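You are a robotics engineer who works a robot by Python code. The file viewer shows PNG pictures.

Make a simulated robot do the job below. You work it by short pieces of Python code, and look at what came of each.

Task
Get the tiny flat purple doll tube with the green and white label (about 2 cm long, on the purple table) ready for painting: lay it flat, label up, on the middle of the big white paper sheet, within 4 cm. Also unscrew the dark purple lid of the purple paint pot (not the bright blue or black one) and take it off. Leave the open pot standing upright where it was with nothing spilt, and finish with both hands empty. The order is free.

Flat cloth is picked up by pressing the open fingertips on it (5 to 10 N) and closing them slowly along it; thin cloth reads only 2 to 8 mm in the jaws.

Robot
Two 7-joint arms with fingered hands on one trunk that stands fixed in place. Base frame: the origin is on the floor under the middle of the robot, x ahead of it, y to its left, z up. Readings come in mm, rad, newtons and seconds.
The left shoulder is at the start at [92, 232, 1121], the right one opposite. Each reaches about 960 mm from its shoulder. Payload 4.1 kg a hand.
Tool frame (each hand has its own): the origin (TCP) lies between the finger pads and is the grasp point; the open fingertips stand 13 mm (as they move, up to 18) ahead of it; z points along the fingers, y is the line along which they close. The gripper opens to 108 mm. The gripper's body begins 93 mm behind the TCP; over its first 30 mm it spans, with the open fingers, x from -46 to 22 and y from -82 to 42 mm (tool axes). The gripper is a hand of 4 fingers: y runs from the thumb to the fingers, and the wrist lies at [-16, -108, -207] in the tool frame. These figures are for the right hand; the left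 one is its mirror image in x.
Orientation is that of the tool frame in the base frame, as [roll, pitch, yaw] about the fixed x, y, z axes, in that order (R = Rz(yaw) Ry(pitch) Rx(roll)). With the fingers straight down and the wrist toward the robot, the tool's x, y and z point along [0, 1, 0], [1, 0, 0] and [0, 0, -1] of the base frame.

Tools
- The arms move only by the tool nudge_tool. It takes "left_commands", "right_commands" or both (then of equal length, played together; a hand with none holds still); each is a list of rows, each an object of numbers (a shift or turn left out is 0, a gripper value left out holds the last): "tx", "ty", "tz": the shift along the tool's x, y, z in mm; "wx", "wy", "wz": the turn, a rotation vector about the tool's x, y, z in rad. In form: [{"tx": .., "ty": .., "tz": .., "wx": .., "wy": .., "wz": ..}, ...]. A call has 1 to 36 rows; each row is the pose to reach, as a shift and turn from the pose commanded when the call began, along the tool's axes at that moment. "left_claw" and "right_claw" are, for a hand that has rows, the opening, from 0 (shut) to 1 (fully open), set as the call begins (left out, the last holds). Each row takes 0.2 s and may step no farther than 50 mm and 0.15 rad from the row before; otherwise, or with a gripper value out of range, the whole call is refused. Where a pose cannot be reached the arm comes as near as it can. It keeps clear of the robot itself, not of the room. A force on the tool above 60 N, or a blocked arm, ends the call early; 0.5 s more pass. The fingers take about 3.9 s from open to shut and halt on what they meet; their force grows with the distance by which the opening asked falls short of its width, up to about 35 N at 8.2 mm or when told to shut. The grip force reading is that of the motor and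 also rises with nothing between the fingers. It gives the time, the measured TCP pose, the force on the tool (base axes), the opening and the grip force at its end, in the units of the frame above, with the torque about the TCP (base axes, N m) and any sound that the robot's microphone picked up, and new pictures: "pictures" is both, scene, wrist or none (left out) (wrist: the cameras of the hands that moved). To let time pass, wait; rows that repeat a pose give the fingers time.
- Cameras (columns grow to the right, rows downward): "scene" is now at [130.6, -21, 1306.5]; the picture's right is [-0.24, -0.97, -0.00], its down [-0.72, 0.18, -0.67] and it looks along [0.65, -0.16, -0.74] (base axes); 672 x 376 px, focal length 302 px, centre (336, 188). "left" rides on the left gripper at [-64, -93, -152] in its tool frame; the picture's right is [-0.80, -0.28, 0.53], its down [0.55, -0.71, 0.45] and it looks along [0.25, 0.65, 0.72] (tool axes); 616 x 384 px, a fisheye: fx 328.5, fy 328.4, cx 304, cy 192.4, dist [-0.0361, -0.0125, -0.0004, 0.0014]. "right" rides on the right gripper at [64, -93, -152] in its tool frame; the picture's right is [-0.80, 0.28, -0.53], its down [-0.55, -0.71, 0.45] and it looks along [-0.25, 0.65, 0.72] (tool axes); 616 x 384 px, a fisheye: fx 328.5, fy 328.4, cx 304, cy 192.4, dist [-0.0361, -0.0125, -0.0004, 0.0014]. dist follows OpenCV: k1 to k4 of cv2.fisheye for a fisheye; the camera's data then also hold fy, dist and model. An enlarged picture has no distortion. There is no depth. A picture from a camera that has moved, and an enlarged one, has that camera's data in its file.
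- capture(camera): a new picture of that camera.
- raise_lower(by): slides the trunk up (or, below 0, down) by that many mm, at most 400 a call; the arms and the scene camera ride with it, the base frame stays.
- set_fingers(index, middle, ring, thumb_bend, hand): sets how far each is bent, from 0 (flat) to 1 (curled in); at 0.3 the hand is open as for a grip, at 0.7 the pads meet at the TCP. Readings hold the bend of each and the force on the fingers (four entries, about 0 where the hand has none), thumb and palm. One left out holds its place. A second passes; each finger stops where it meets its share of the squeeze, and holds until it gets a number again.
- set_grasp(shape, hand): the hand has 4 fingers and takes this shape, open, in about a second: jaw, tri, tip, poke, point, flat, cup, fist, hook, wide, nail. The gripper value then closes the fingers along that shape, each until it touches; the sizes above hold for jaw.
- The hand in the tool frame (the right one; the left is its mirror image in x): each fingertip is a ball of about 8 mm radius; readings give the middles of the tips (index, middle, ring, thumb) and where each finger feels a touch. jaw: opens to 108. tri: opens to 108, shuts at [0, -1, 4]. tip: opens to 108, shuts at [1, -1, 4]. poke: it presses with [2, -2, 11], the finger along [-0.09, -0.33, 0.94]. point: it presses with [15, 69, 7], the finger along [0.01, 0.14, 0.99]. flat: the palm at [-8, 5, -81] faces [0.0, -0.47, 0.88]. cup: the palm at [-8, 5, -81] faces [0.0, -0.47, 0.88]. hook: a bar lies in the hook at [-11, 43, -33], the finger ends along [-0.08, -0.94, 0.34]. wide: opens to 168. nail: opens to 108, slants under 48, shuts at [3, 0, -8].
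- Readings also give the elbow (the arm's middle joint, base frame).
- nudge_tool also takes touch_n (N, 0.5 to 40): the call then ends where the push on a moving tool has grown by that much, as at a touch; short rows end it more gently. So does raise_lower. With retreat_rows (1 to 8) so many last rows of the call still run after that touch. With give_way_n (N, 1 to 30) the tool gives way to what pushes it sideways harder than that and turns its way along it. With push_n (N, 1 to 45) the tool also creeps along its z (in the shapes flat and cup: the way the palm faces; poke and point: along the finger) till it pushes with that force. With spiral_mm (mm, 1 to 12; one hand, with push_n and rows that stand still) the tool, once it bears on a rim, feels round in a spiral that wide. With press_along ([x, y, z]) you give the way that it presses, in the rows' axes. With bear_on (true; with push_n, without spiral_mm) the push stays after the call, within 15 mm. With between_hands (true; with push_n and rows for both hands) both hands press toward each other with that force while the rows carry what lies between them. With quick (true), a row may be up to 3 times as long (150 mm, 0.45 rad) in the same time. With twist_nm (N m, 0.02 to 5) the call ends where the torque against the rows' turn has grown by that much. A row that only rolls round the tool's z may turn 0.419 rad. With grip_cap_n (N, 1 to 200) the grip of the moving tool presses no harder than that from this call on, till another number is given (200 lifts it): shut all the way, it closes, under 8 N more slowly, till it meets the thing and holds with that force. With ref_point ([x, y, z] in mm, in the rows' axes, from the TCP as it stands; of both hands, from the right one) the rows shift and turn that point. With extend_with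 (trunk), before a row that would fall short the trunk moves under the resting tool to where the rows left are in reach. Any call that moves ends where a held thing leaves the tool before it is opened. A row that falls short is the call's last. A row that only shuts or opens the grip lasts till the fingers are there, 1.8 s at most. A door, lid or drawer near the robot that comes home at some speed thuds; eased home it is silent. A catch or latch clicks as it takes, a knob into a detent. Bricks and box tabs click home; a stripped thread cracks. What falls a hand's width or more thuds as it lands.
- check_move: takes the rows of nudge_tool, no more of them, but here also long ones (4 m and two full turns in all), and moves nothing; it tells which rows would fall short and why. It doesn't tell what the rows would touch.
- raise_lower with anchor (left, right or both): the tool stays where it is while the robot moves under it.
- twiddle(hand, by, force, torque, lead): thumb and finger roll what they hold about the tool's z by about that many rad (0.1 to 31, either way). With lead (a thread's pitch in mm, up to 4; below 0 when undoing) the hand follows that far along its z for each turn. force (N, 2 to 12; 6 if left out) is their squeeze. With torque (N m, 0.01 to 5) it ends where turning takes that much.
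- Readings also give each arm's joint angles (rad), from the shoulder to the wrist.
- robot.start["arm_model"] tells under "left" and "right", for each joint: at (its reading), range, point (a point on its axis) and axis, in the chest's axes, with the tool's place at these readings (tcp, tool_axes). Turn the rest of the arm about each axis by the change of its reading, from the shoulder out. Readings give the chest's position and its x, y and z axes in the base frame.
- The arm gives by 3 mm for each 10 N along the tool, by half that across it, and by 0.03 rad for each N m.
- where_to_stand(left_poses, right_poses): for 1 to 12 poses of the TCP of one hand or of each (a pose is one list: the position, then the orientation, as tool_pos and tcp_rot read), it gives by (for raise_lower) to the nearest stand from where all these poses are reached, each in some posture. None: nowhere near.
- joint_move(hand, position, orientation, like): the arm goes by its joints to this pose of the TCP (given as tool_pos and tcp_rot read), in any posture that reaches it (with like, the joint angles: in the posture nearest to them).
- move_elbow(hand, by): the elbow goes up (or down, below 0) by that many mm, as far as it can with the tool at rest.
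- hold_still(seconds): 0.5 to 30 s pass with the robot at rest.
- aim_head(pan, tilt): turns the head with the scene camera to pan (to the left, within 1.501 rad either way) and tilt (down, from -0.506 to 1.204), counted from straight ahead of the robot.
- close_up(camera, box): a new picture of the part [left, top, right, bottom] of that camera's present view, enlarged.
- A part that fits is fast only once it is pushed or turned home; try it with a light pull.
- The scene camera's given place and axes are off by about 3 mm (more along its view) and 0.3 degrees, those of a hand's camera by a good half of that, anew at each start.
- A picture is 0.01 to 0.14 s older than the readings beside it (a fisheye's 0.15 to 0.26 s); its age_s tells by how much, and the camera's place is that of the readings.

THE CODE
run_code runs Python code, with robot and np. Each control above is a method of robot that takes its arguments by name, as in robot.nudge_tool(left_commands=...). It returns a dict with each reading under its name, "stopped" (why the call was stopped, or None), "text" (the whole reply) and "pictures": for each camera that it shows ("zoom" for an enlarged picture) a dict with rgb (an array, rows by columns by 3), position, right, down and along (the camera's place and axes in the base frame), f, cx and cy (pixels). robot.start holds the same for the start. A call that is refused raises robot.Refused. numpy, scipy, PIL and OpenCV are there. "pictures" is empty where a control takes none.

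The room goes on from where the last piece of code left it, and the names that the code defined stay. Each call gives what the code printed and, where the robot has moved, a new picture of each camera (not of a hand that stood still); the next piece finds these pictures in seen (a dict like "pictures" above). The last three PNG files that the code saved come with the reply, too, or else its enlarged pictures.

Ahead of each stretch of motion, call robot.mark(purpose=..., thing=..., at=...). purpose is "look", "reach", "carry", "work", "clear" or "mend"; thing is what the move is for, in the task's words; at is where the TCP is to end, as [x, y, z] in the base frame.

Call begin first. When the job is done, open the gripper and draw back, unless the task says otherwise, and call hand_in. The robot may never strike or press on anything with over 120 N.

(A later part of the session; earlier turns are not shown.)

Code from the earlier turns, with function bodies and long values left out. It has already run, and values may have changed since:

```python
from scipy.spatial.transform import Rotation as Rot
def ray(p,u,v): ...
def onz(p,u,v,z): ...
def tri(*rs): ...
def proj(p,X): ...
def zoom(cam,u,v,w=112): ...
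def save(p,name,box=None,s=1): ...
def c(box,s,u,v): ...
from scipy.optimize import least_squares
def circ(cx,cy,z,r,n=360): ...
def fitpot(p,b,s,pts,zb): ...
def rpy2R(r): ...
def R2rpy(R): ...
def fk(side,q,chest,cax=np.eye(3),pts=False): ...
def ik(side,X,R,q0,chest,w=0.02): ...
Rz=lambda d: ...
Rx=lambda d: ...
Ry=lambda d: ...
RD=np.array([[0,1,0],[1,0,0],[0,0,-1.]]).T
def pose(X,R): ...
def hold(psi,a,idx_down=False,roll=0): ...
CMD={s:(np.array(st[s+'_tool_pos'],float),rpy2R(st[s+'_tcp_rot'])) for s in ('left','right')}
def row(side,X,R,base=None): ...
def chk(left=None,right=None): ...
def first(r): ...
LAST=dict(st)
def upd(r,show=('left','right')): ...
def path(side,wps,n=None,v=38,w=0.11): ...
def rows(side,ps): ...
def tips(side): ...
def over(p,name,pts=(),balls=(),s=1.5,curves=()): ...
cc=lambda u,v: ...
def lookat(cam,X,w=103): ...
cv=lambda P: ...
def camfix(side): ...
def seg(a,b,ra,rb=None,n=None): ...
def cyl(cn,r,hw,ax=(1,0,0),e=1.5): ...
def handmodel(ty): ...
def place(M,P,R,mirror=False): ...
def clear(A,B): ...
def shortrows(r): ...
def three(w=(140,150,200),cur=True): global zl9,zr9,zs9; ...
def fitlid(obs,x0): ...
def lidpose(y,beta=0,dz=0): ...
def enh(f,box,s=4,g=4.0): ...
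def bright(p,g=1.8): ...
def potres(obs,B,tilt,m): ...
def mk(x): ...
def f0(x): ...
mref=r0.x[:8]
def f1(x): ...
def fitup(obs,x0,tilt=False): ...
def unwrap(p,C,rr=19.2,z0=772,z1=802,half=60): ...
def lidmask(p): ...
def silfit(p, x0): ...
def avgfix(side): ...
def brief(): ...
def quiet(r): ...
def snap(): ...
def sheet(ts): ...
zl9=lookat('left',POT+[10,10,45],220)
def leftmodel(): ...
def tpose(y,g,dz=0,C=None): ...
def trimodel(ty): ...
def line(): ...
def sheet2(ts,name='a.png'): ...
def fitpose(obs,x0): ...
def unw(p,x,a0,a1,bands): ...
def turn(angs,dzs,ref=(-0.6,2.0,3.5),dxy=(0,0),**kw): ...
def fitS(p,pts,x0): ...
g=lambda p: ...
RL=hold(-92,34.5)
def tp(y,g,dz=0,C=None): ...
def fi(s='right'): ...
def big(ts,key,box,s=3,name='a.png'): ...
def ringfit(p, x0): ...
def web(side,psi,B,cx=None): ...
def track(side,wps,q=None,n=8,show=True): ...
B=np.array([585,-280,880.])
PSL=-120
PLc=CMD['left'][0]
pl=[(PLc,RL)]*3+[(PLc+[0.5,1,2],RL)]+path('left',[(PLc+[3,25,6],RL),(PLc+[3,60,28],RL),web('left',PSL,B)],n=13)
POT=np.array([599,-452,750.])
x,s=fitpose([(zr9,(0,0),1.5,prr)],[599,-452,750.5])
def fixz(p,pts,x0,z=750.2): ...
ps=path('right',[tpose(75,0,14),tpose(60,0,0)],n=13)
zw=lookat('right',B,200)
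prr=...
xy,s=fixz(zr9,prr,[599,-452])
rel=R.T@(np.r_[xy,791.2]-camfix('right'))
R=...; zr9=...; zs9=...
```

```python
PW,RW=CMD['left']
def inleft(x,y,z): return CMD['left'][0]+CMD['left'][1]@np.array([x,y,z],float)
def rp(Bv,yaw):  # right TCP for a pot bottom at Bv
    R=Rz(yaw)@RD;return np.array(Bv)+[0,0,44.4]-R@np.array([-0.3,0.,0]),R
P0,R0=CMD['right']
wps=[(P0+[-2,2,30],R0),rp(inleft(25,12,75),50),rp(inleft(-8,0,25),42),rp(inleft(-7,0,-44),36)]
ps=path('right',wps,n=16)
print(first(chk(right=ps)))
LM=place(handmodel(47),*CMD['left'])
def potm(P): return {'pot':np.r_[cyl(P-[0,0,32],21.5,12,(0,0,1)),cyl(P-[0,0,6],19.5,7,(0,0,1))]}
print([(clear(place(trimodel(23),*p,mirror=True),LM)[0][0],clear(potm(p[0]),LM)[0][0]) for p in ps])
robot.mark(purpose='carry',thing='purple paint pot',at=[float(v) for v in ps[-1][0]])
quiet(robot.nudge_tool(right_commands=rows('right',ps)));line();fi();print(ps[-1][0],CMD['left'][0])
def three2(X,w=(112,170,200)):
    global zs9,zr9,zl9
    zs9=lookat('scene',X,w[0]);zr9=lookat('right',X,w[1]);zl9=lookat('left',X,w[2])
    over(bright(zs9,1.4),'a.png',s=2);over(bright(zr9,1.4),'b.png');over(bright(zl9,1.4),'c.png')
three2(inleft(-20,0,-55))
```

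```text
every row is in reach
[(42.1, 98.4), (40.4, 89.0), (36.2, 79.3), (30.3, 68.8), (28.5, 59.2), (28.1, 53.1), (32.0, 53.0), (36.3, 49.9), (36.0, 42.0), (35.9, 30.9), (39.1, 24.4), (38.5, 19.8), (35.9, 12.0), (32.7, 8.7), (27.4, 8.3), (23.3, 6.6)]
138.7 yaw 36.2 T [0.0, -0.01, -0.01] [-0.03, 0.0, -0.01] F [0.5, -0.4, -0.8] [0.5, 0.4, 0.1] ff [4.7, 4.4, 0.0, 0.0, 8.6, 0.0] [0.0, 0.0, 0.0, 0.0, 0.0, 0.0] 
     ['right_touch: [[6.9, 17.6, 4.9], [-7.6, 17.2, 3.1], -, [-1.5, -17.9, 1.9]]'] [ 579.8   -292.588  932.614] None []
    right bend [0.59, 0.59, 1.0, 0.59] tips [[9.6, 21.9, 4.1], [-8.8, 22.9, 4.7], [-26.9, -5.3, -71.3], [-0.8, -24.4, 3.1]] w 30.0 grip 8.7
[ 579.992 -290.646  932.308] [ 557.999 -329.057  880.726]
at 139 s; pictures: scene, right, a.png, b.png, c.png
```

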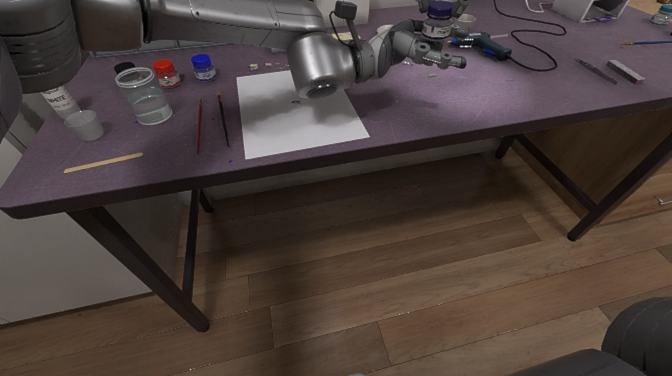

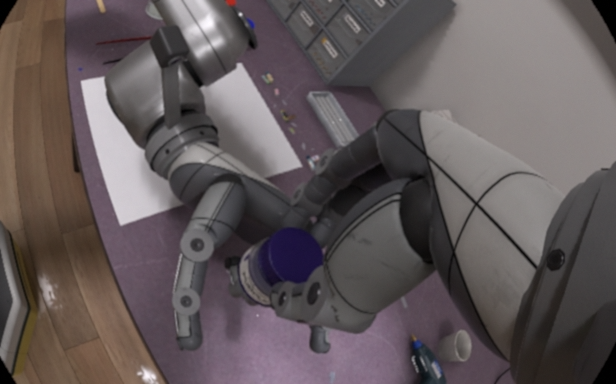

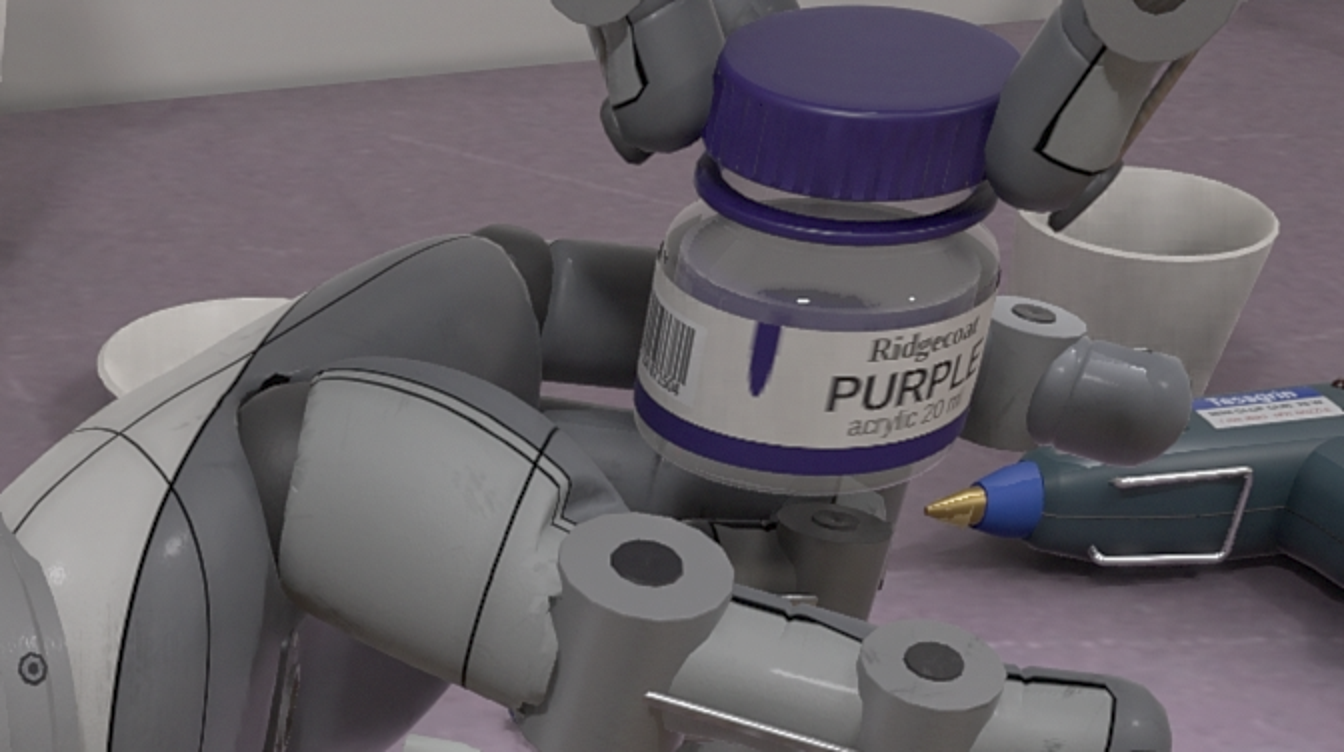

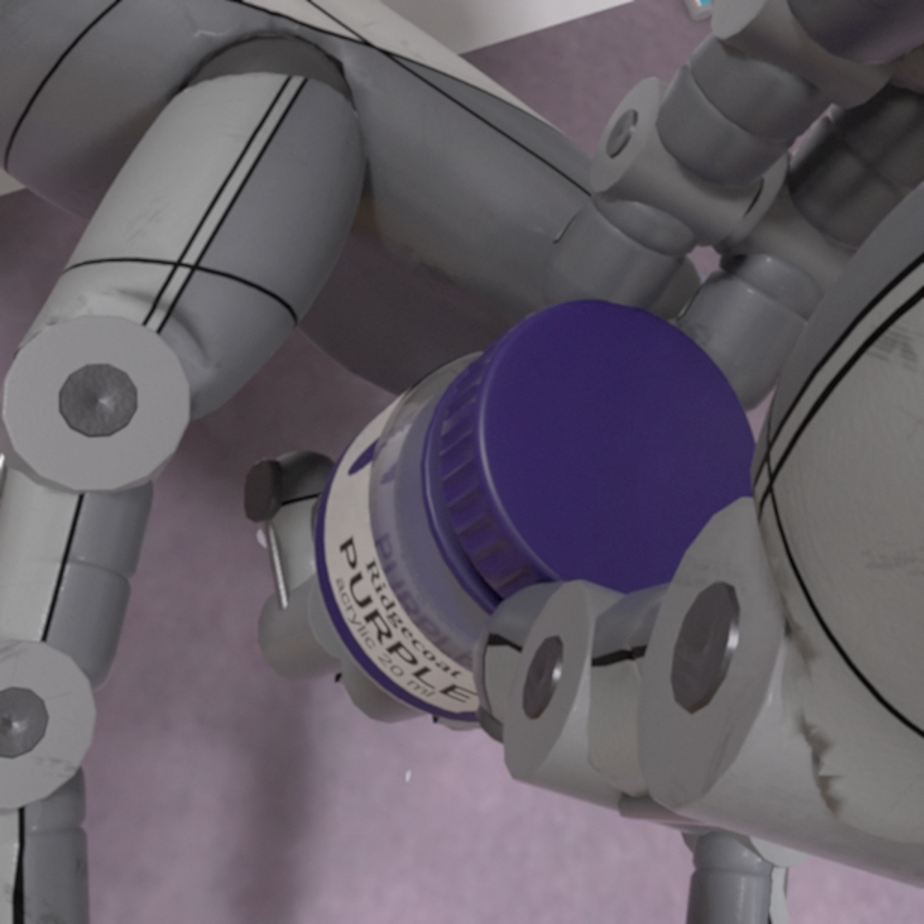

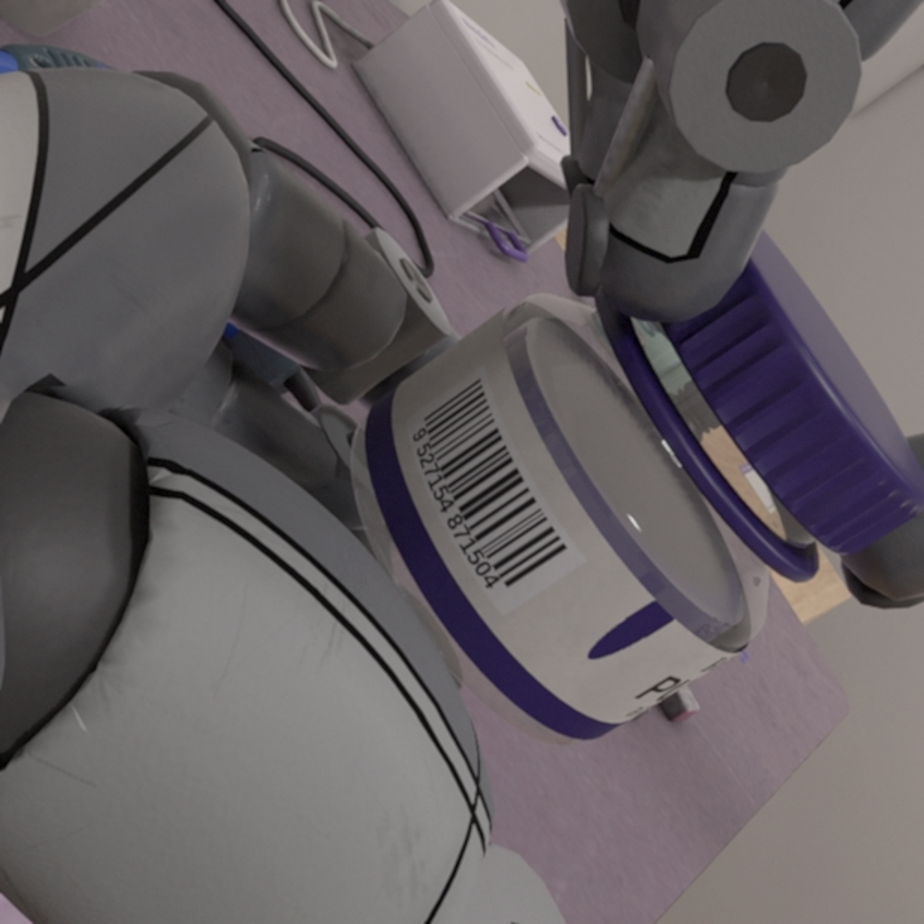

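```python
def toL(X): return CMD['left'][1].T@(np.array(X)-camfix('left'))
def onx(p,q,x,s=1.5):
    o,d=ray(p,*c((0,0),s,*q));o=toL(o);d=CMD['left'][1].T@d;return o+d*(x-o[0])/d[0]
def tri2(obs):
    A=np.zeros((3,3));b_=np.zeros(3)
    for p,q,s in obs:
        o,d=ray(p,*c((0,0),s,*q));d=d/np.linalg.norm(d);M=np.eye(3)-np.outer(d,d);A+=M;b_+=M@o
    return np.linalg.solve(A,b_)
prr={'top':[(530,316),(590,299),(660,318),(720,372),(752,440),(481,430),(497,505),(535,565)],'lidbot':[(441,470),(455,535),(490,590)],'ring':[(423,470),(435,535),(475,603)],'labtop':[(369,490),(380,565),(415,632),(465,677),(380,435)],'labbot':[(324,530),(338,600),(380,670),(440,709),(335,470)]}
pll={'lidbot':[(690,380),(740,450),(800,525)],'ring':[(625,375),(680,480),(750,560)],'labtop':[(506,345),(525,420),(585,520),(650,595),(720,648)],'labbot':[(394,420),(415,500),(470,600),(540,680),(600,720)]}
xr,s1_=fitpose([(zr9,(0,0),1.5,prr)],[580,-292,888]) if False else (None,None)
def fitfree(obs,x0,pz=0.0):
    f=lambda x:potres(obs,x[:3],x[3:5],mk(mref))+[pz*(x[2]-x0[2])]
    r=least_squares(f,list(x0)+[0,0]);return r.x,np.std(r.fun)
x,s=fitfree([(zr9,(0,0),1.5,prr)],[580,-292,888.2],1.0);print(x,s,toL(x[:3]),'in right',CMD['right'][1].T@(x[:3]-camfix('right')))
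print('thumb inner',[onx(zr9,q,0)[1:].round(1).tolist() for q in[(358,130),(368,180),(350,250),(297,325),(240,390),(200,417)]])
print('thumb outer',[onx(zr9,q,-3)[1:].round(1).tolist() for q in[(175,100),(120,175),(68,268),(25,330)]])
print('MCP',onx(zr9,(98,400),-14),'IP',onx(zr9,(15,722),-8))
print('palm',[onx(zr9,q,-5)[1:].round(1).tolist() for q in[(375,235),(440,280),(500,320)]])
print('MCP tri',toL(tri2([(zr9,(98,400),1.5),(zs9,(646-22,562+14),2)])),'IP tri',toL(tri2([(zr9,(15,722),1.5),(zs9,(934-22,660+14),2)])))
Rp=Rot.from_rotvec([*x[3:5],0]).as_matrix();cs=[circ(0,0,z,r_)@Rp.T+x[:3] for z,r_ in((45.08,18.6),(22,21.4),(4.1,21.4),(0,21.4),(-2.5,20))]
over(bright(zl9,1.4),'a.png',curves=cs);over(bright(zs9,1.4),'b.png',s=2,curves=cs,pts=[camfix('left')+CMD['left'][1]@np.array(t) for t in LAST['left_fingertips']])
```

```text
[ 581.994 -292.743  888.009   -0.016   -0.04 ] 0.4894247241653509 [ -7.619   2.463 -43.41 ] in right [-1.029  1.034 44.829]
thumb inner [[-11.3, -109.5], [-9.4, -101.3], [-11.9, -89.0], [-19.4, -75.8], [-27.0, -65.0], [-32.1, -60.5]]
thumb outer [[-40.3, -105.5], [-46.7, -91.9], [-51.9, -77.0], [-56.2, -67.6]]
MCP [-14.    -48.938 -55.542] IP [ -8.    -52.416 -19.768]
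palm [[-10.2, -89.6], [0.2, -84.5], [10.1, -79.8]]
MCP tri [-11.372 -48.368 -56.226] IP tri [ -5.204 -51.913 -19.741]
at 139 s; pictures: a.png, b.png
```

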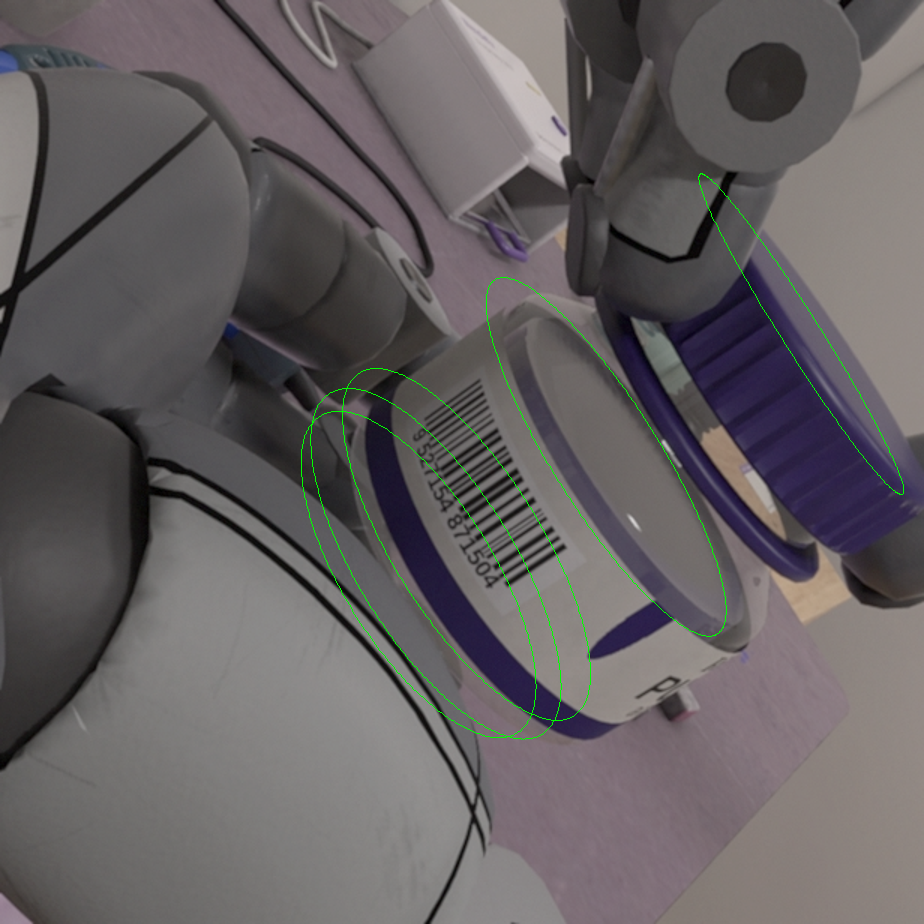

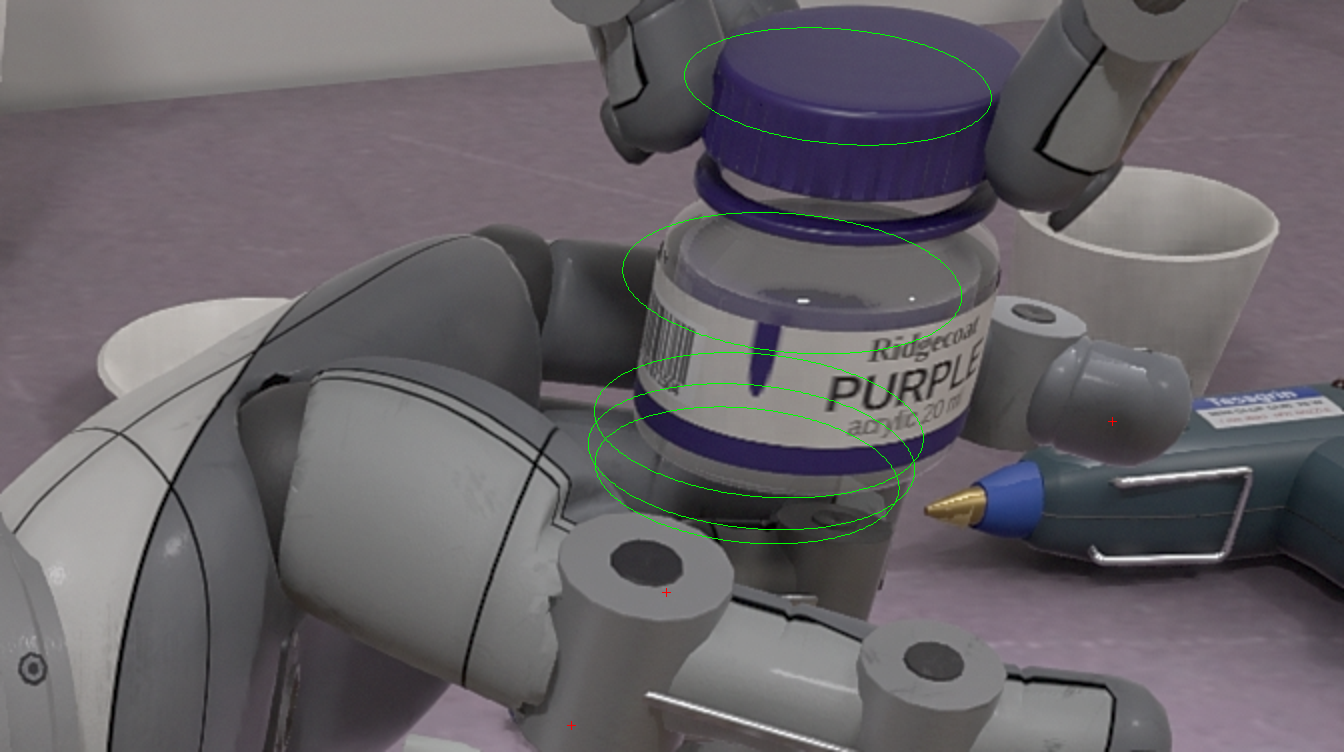

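```python
P0,R0=CMD['right'];RW=CMD['left'][1]
ps=[(P0+RW@np.array(d),R0) for d in((1,0.3,-5),(2,0.6,-10),(3.5,0.9,-13.5),(5.5,1,-14.5),(7.5,1,-14.5),(9,1,-14.5),(10.5,1,-14.5),(12,1,-14.5))]
robot.mark(purpose='carry',thing='purple paint pot',at=[float(v) for v in ps[-2][0]])
quiet(robot.nudge_tool(right_commands=rows('right',ps),touch_n=2.0));line();fi();fi('left');print(toL(camfix('right')))
three2(inleft(-20,0,-55))
```

```text
140.9 yaw 36.2 T [0.01, 0.01, 0.01] [-0.05, 0.03, -0.01] F [-0.7, -0.6, -0.6] [-0.8, 0.3, -0.5] ff [4.7, 4.4, 0.0, 0.0, 8.6, 0.0] [0.1, 0.5, 0.0, 0.0, 0.0, 0.1] 
     ['left_touch: [-, [2.1, -4.0, -50.8], -, -]', 'right_touch: [[7.4, 16.9, 3.6], [-6.9, 16.4, 2.6], -, [-0.6, -18.4, 1.6]]'] [ 587.261 -279.393  921.911] None []
    right bend [0.59, 0.59, 1.0, 0.59] tips [[9.6, 21.9, 4.1], [-8.8, 22.9, 4.7], [-26.9, -5.3, -71.3], [-0.8, -24.4, 3.1]] w 30.0 grip 9.1
    left bend [0.4, 0.93, 0.95, 0.4] tips [[-0.3, 46.8, 4.9], [8.7, -4.1, -50.5], [26.9, -7.4, -59.4], [4.8, -47.8, 3.2]] w 81.5 grip 0.1
[-40.458   0.515 -57.682]
at 141 s; pictures: scene, right, a.png, b.png, c.png
```

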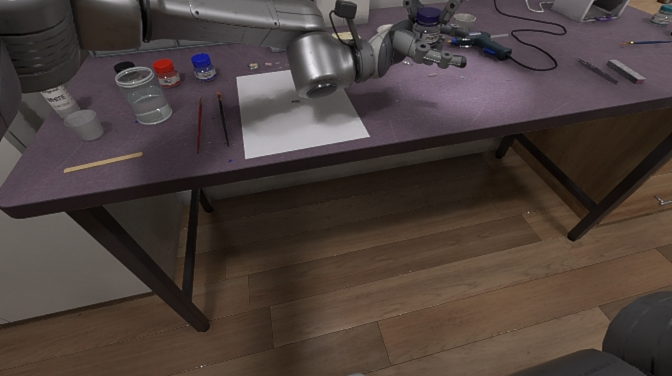

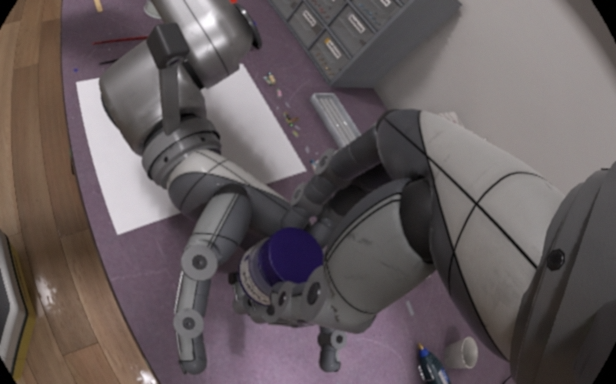

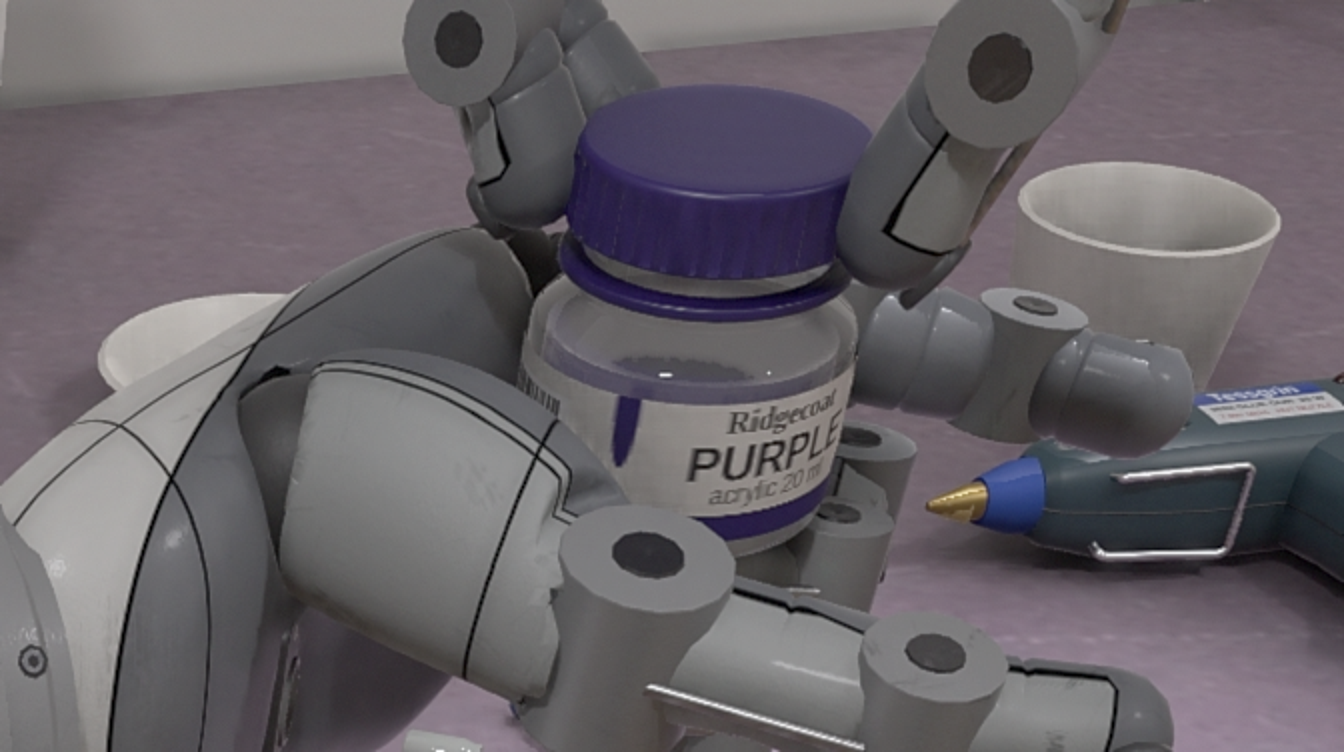

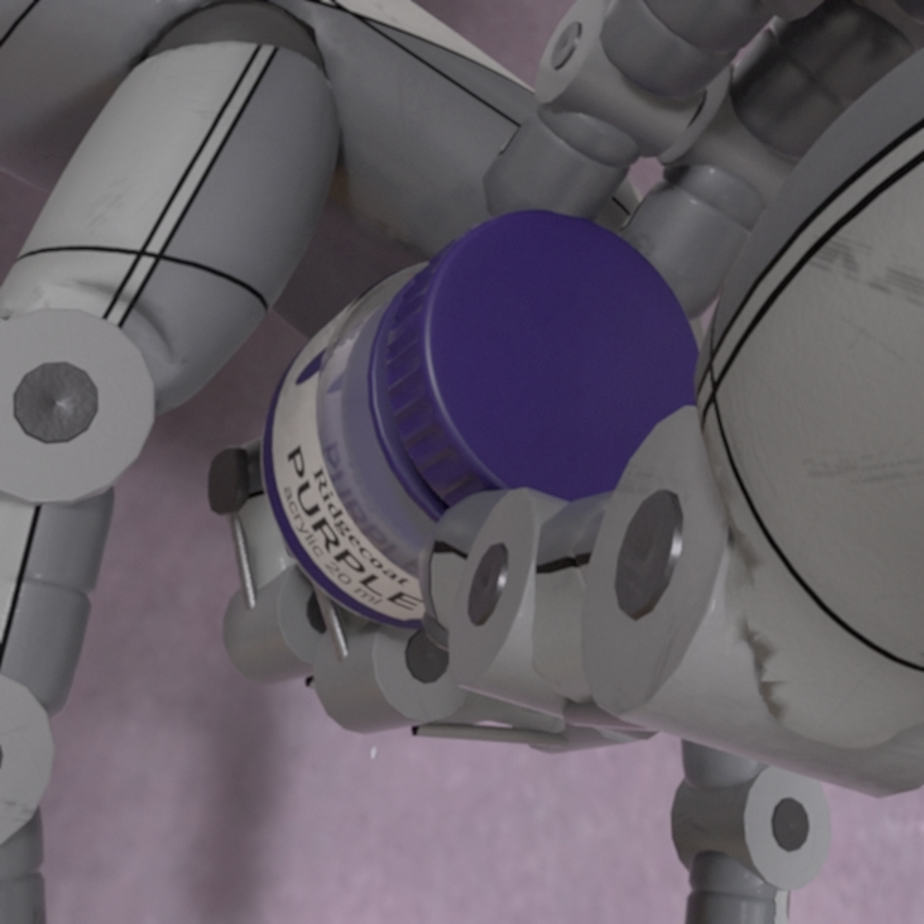

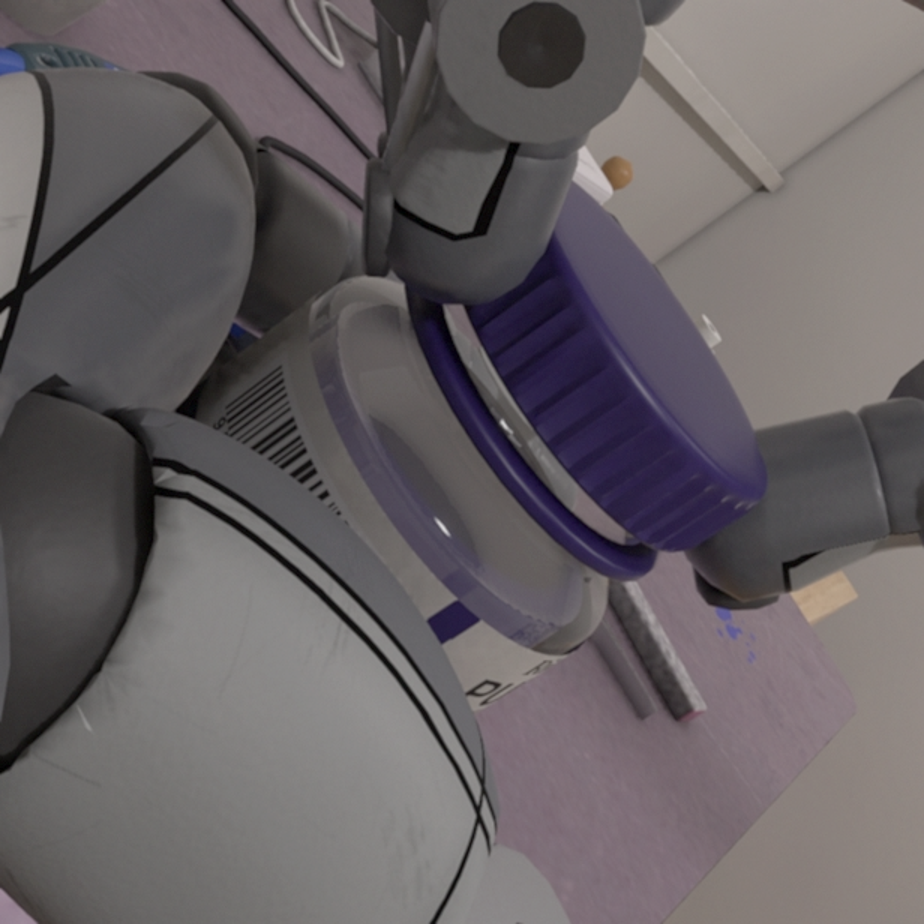

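```python
robot.mark(purpose='reach',thing='purple paint pot',at=[float(v) for v in CMD['left'][0]])
quiet(robot.set_fingers(hand='left',index=0.85));line();fi();fi('left')
three2(inleft(-20,0,-55))
```

```text
142.2 yaw 36.2 T [0.01, 0.02, 0.0] [-0.04, 0.03, -0.05] F [-0.9, 0.8, 0.7] [0.3, -0.6, -0.4] ff [5.2, 4.3, 0.1, 0.0, 8.7, 0.1] [1.2, 0.0, 0.0, 0.1, 0.0, 0.1] 
     ['left_touch: [[-11.4, 17.9, -51.4], -, -, -]', 'right_touch: [[7.3, 17.7, 4.2], [-6.9, 15.9, 3.3], -, [-1.4, -17.8, 2.4]]'] [ 586.822 -278.971  922.046] None []
    right bend [0.59, 0.59, 1.0, 0.59] tips [[9.6, 21.9, 4.1], [-8.8, 22.9, 4.7], [-26.9, -5.3, -71.3], [-0.8, -24.4, 3.1]] w 30.0 grip 9.1
    left bend [0.78, 0.93, 0.95, 0.42] tips [[-5.7, -10.5, -11.1], [9.9, -5.6, -51.3], [26.9, -7.4, -59.4], [4.8, -47.8, 3.2]] w 25.7 grip 0.6
at 142 s; pictures: scene, left, a.png, b.png, c.png
```

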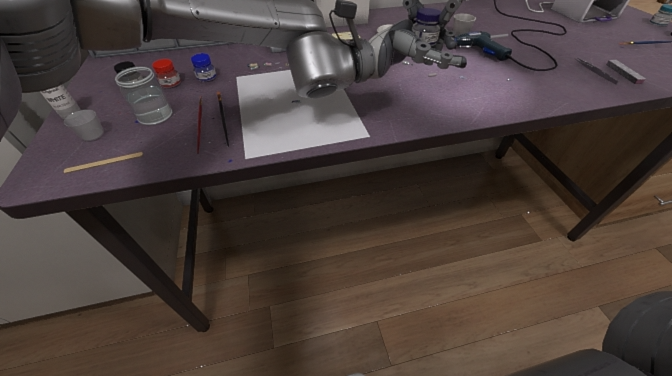

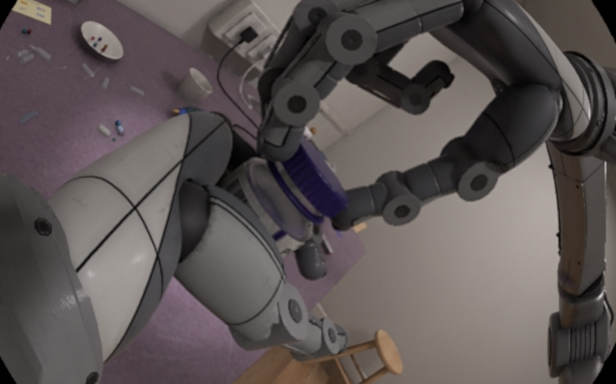

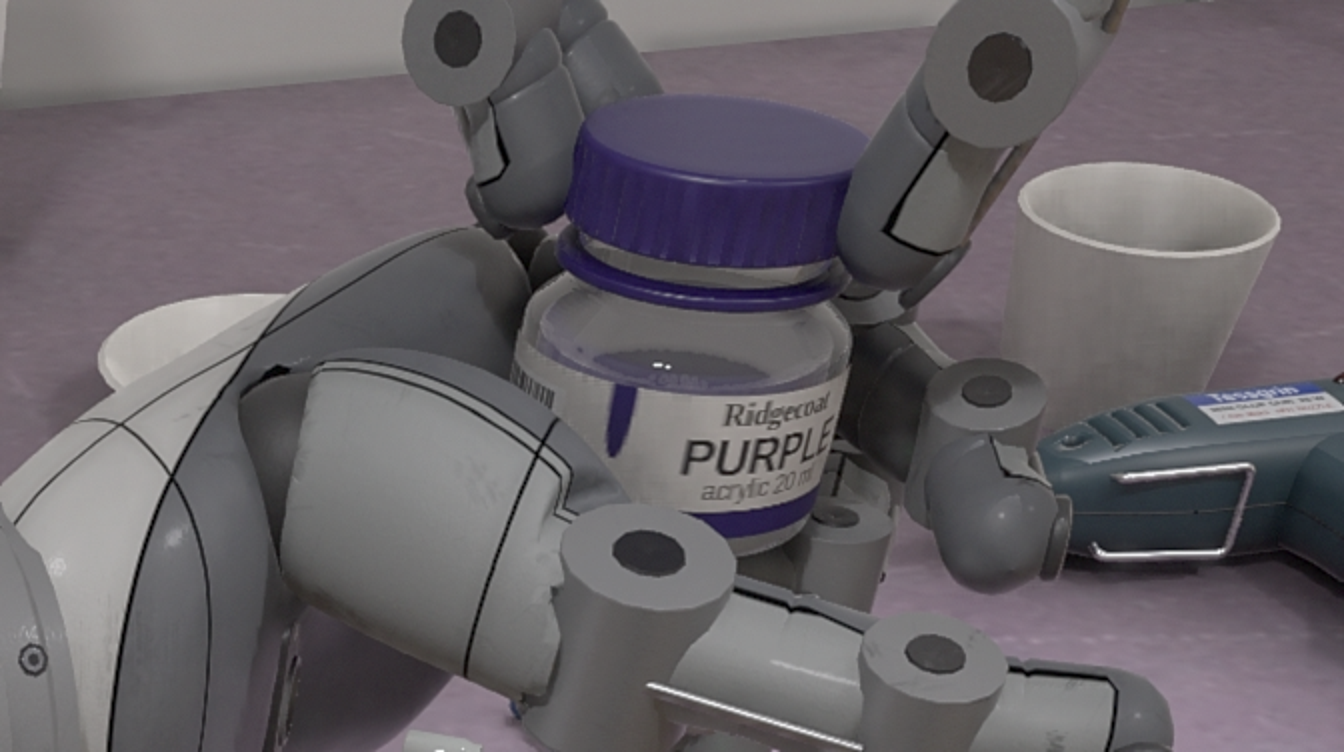

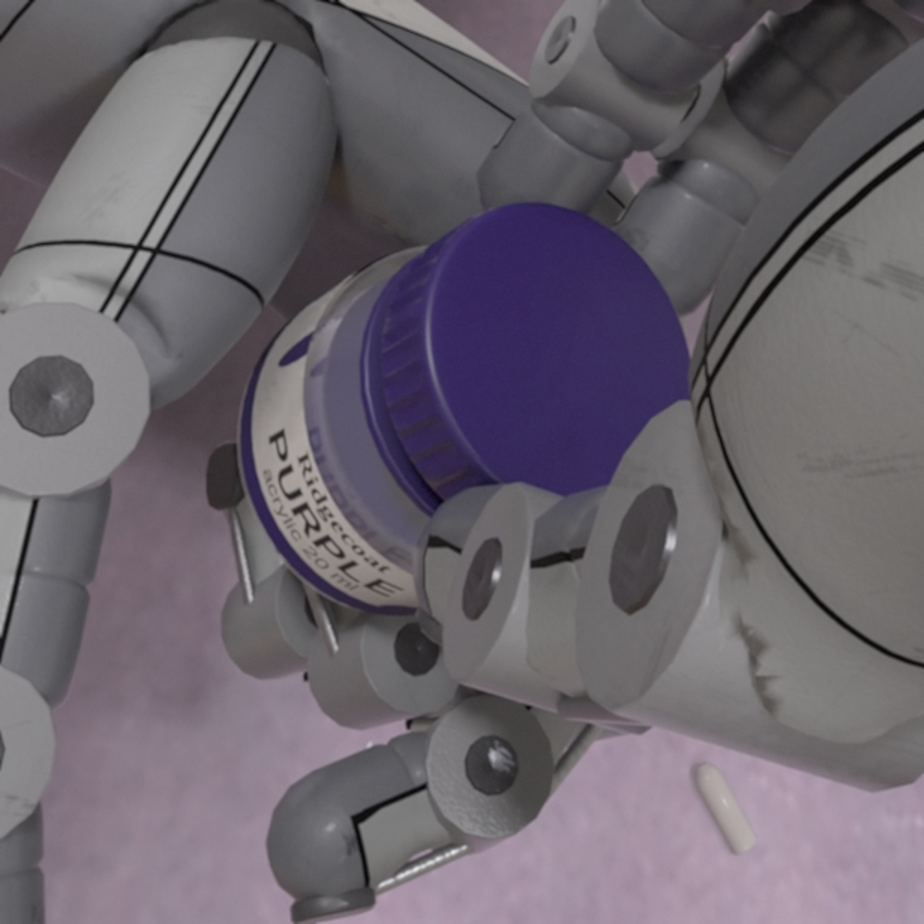

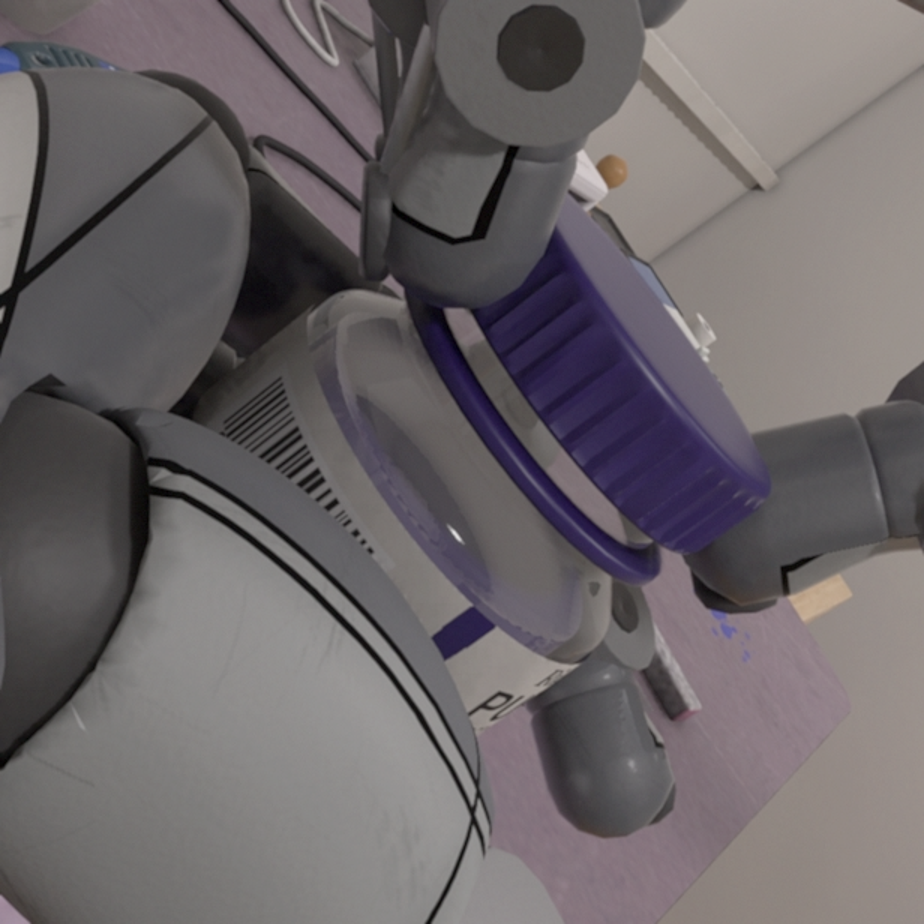

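```python
quiet(robot.set_fingers(hand='left',index=0.85,thumb_bend=0.66));line();fi();fi('left')
three2(inleft(-20,0,-55))
```

```text
143.7 yaw 36.2 T [0.0, -0.02, 0.0] [0.01, 0.01, 0.01] F [0.4, 0.4, 0.6] [-0.2, -0.6, -0.6] ff [5.0, 4.3, 0.0, 0.0, 8.7, 0.1] [1.7, 0.0, 0.0, 0.1, 1.3, 0.0] 
     ['left_touch: [[-10.9, 19.4, -53.6], -, -, [-2.9, -21.8, -59.9]]', 'right_touch: [[7.6, 18.3, 3.8], [-7.8, 16.7, 3.1], -, [-0.9, -17.8, 2.1]]'] [ 587.011 -279.193  921.861] None []
    right bend [0.59, 0.59, 1.0, 0.59] tips [[9.6, 21.9, 4.1], [-8.8, 22.9, 4.7], [-26.9, -5.3, -71.3], [-0.8, -24.4, 3.1]] w 30.0 grip 9.1
    left bend [0.82, 0.93, 0.95, 0.18] tips [[-4.2, -14.7, -22.5], [9.9, -5.6, -51.3], [26.9, -7.4, -59.4], [3.9, -35.0, 6.2]] w 19.9 grip 1.4
at 144 s; pictures: scene, left, a.png, b.png, c.png
```

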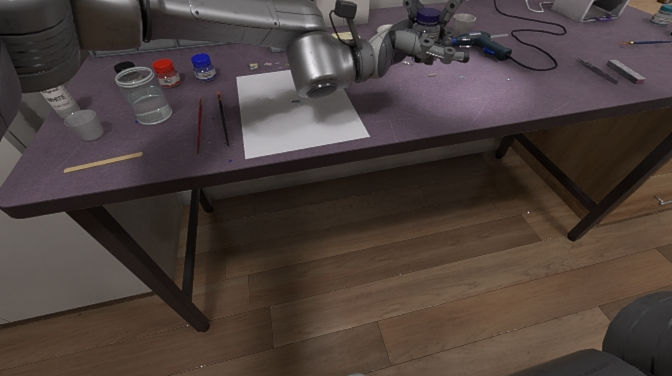

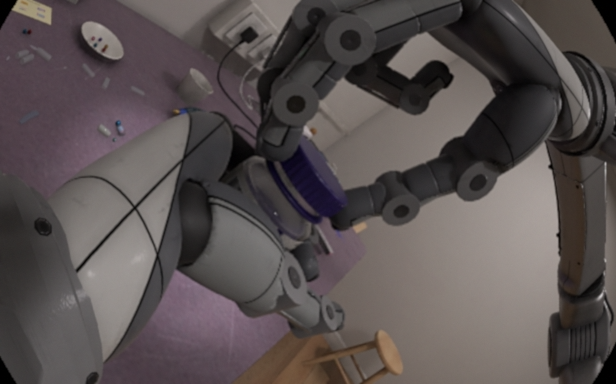

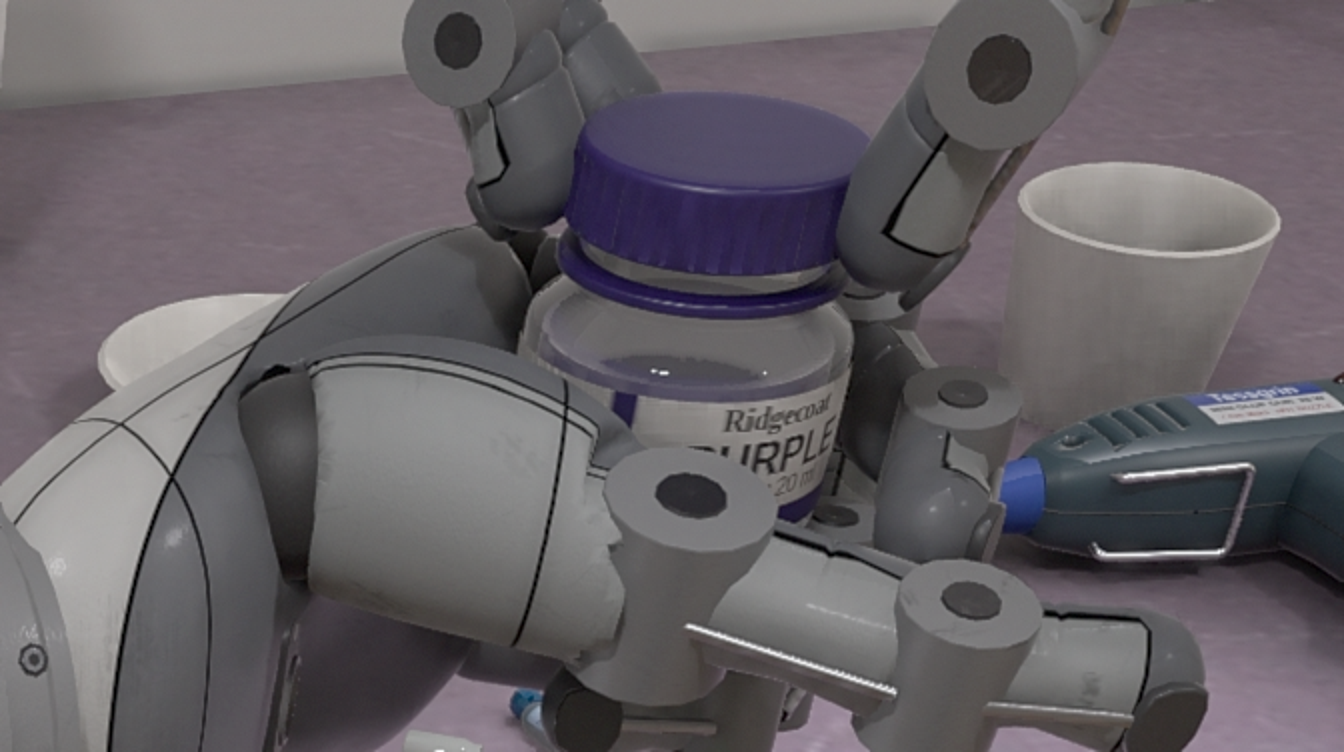

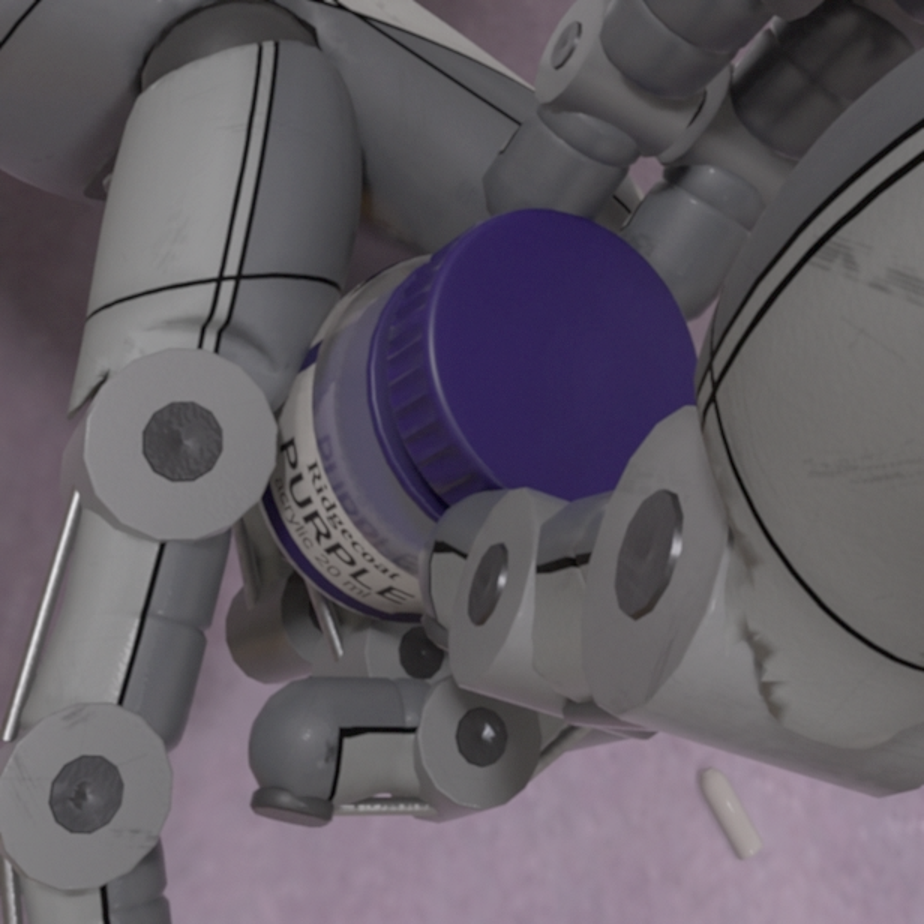

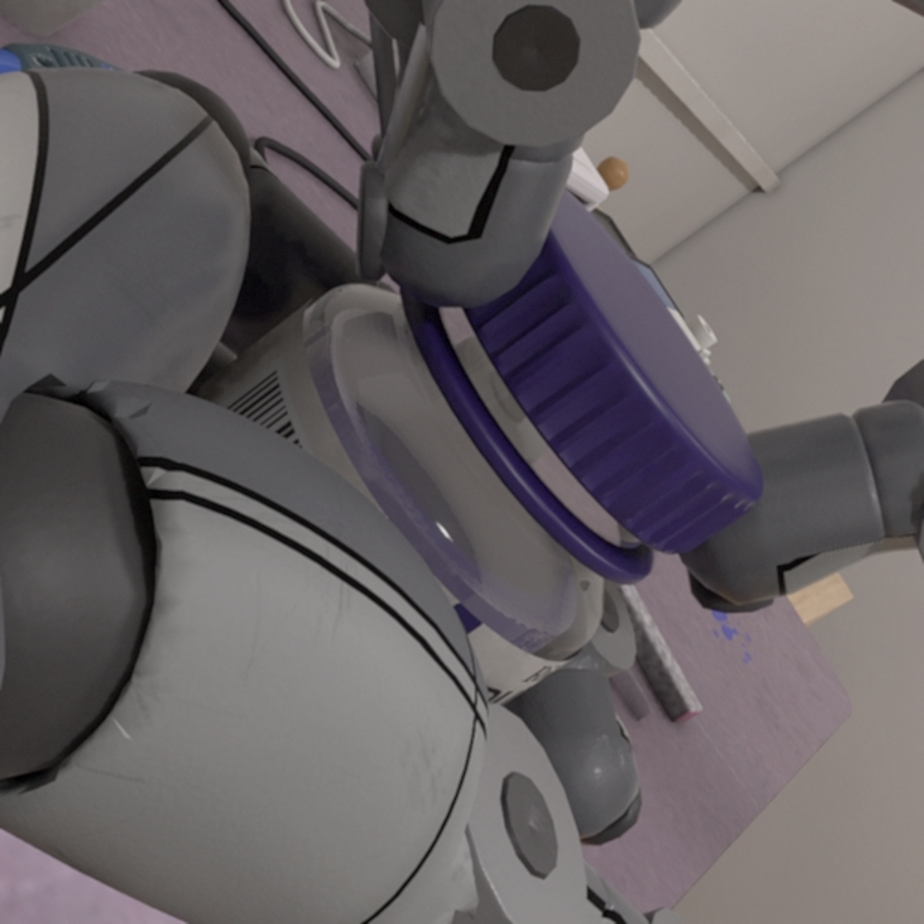

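```python
quiet(robot.set_fingers(hand='left',index=1.0,thumb_bend=1.0));line();fi();fi('left')
three2(inleft(-20,0,-55))
```

```text
145.0 yaw 36.2 T [0.04, -0.02, -0.02] [-0.04, 0.0, -0.05] F [-0.4, 1.6, 0.6] [0.8, -1.7, -0.3] ff [5.7, 4.4, 0.0, 0.0, 8.6, 0.0] [2.7, 0.0, 0.1, 0.0, 0.1, 0.0] 
     ['left_touch: [[-10.7, 17.1, -52.5], -, -, -]', 'right_touch: [[6.7, 18.2, 4.4], [-7.0, 17.2, 3.3], -, [-1.5, -17.9, 2.6]]'] [ 586.999 -278.77   922.158] None []
    right bend [0.59, 0.59, 1.0, 0.59] tips [[9.6, 21.9, 4.1], [-8.8, 22.9, 4.7], [-26.9, -5.3, -71.3], [-0.8, -24.4, 3.1]] w 30.0 grip 9.2
    left bend [0.88, 0.93, 0.95, 0.21] tips [[-3.3, -19.7, -36.3], [9.9, -5.6, -51.3], [26.9, -7.4, -59.4], [6.7, -57.6, 3.1]] w 40.7 grip 2.0
at 145 s; pictures: scene, left, a.png, b.png, c.png
```

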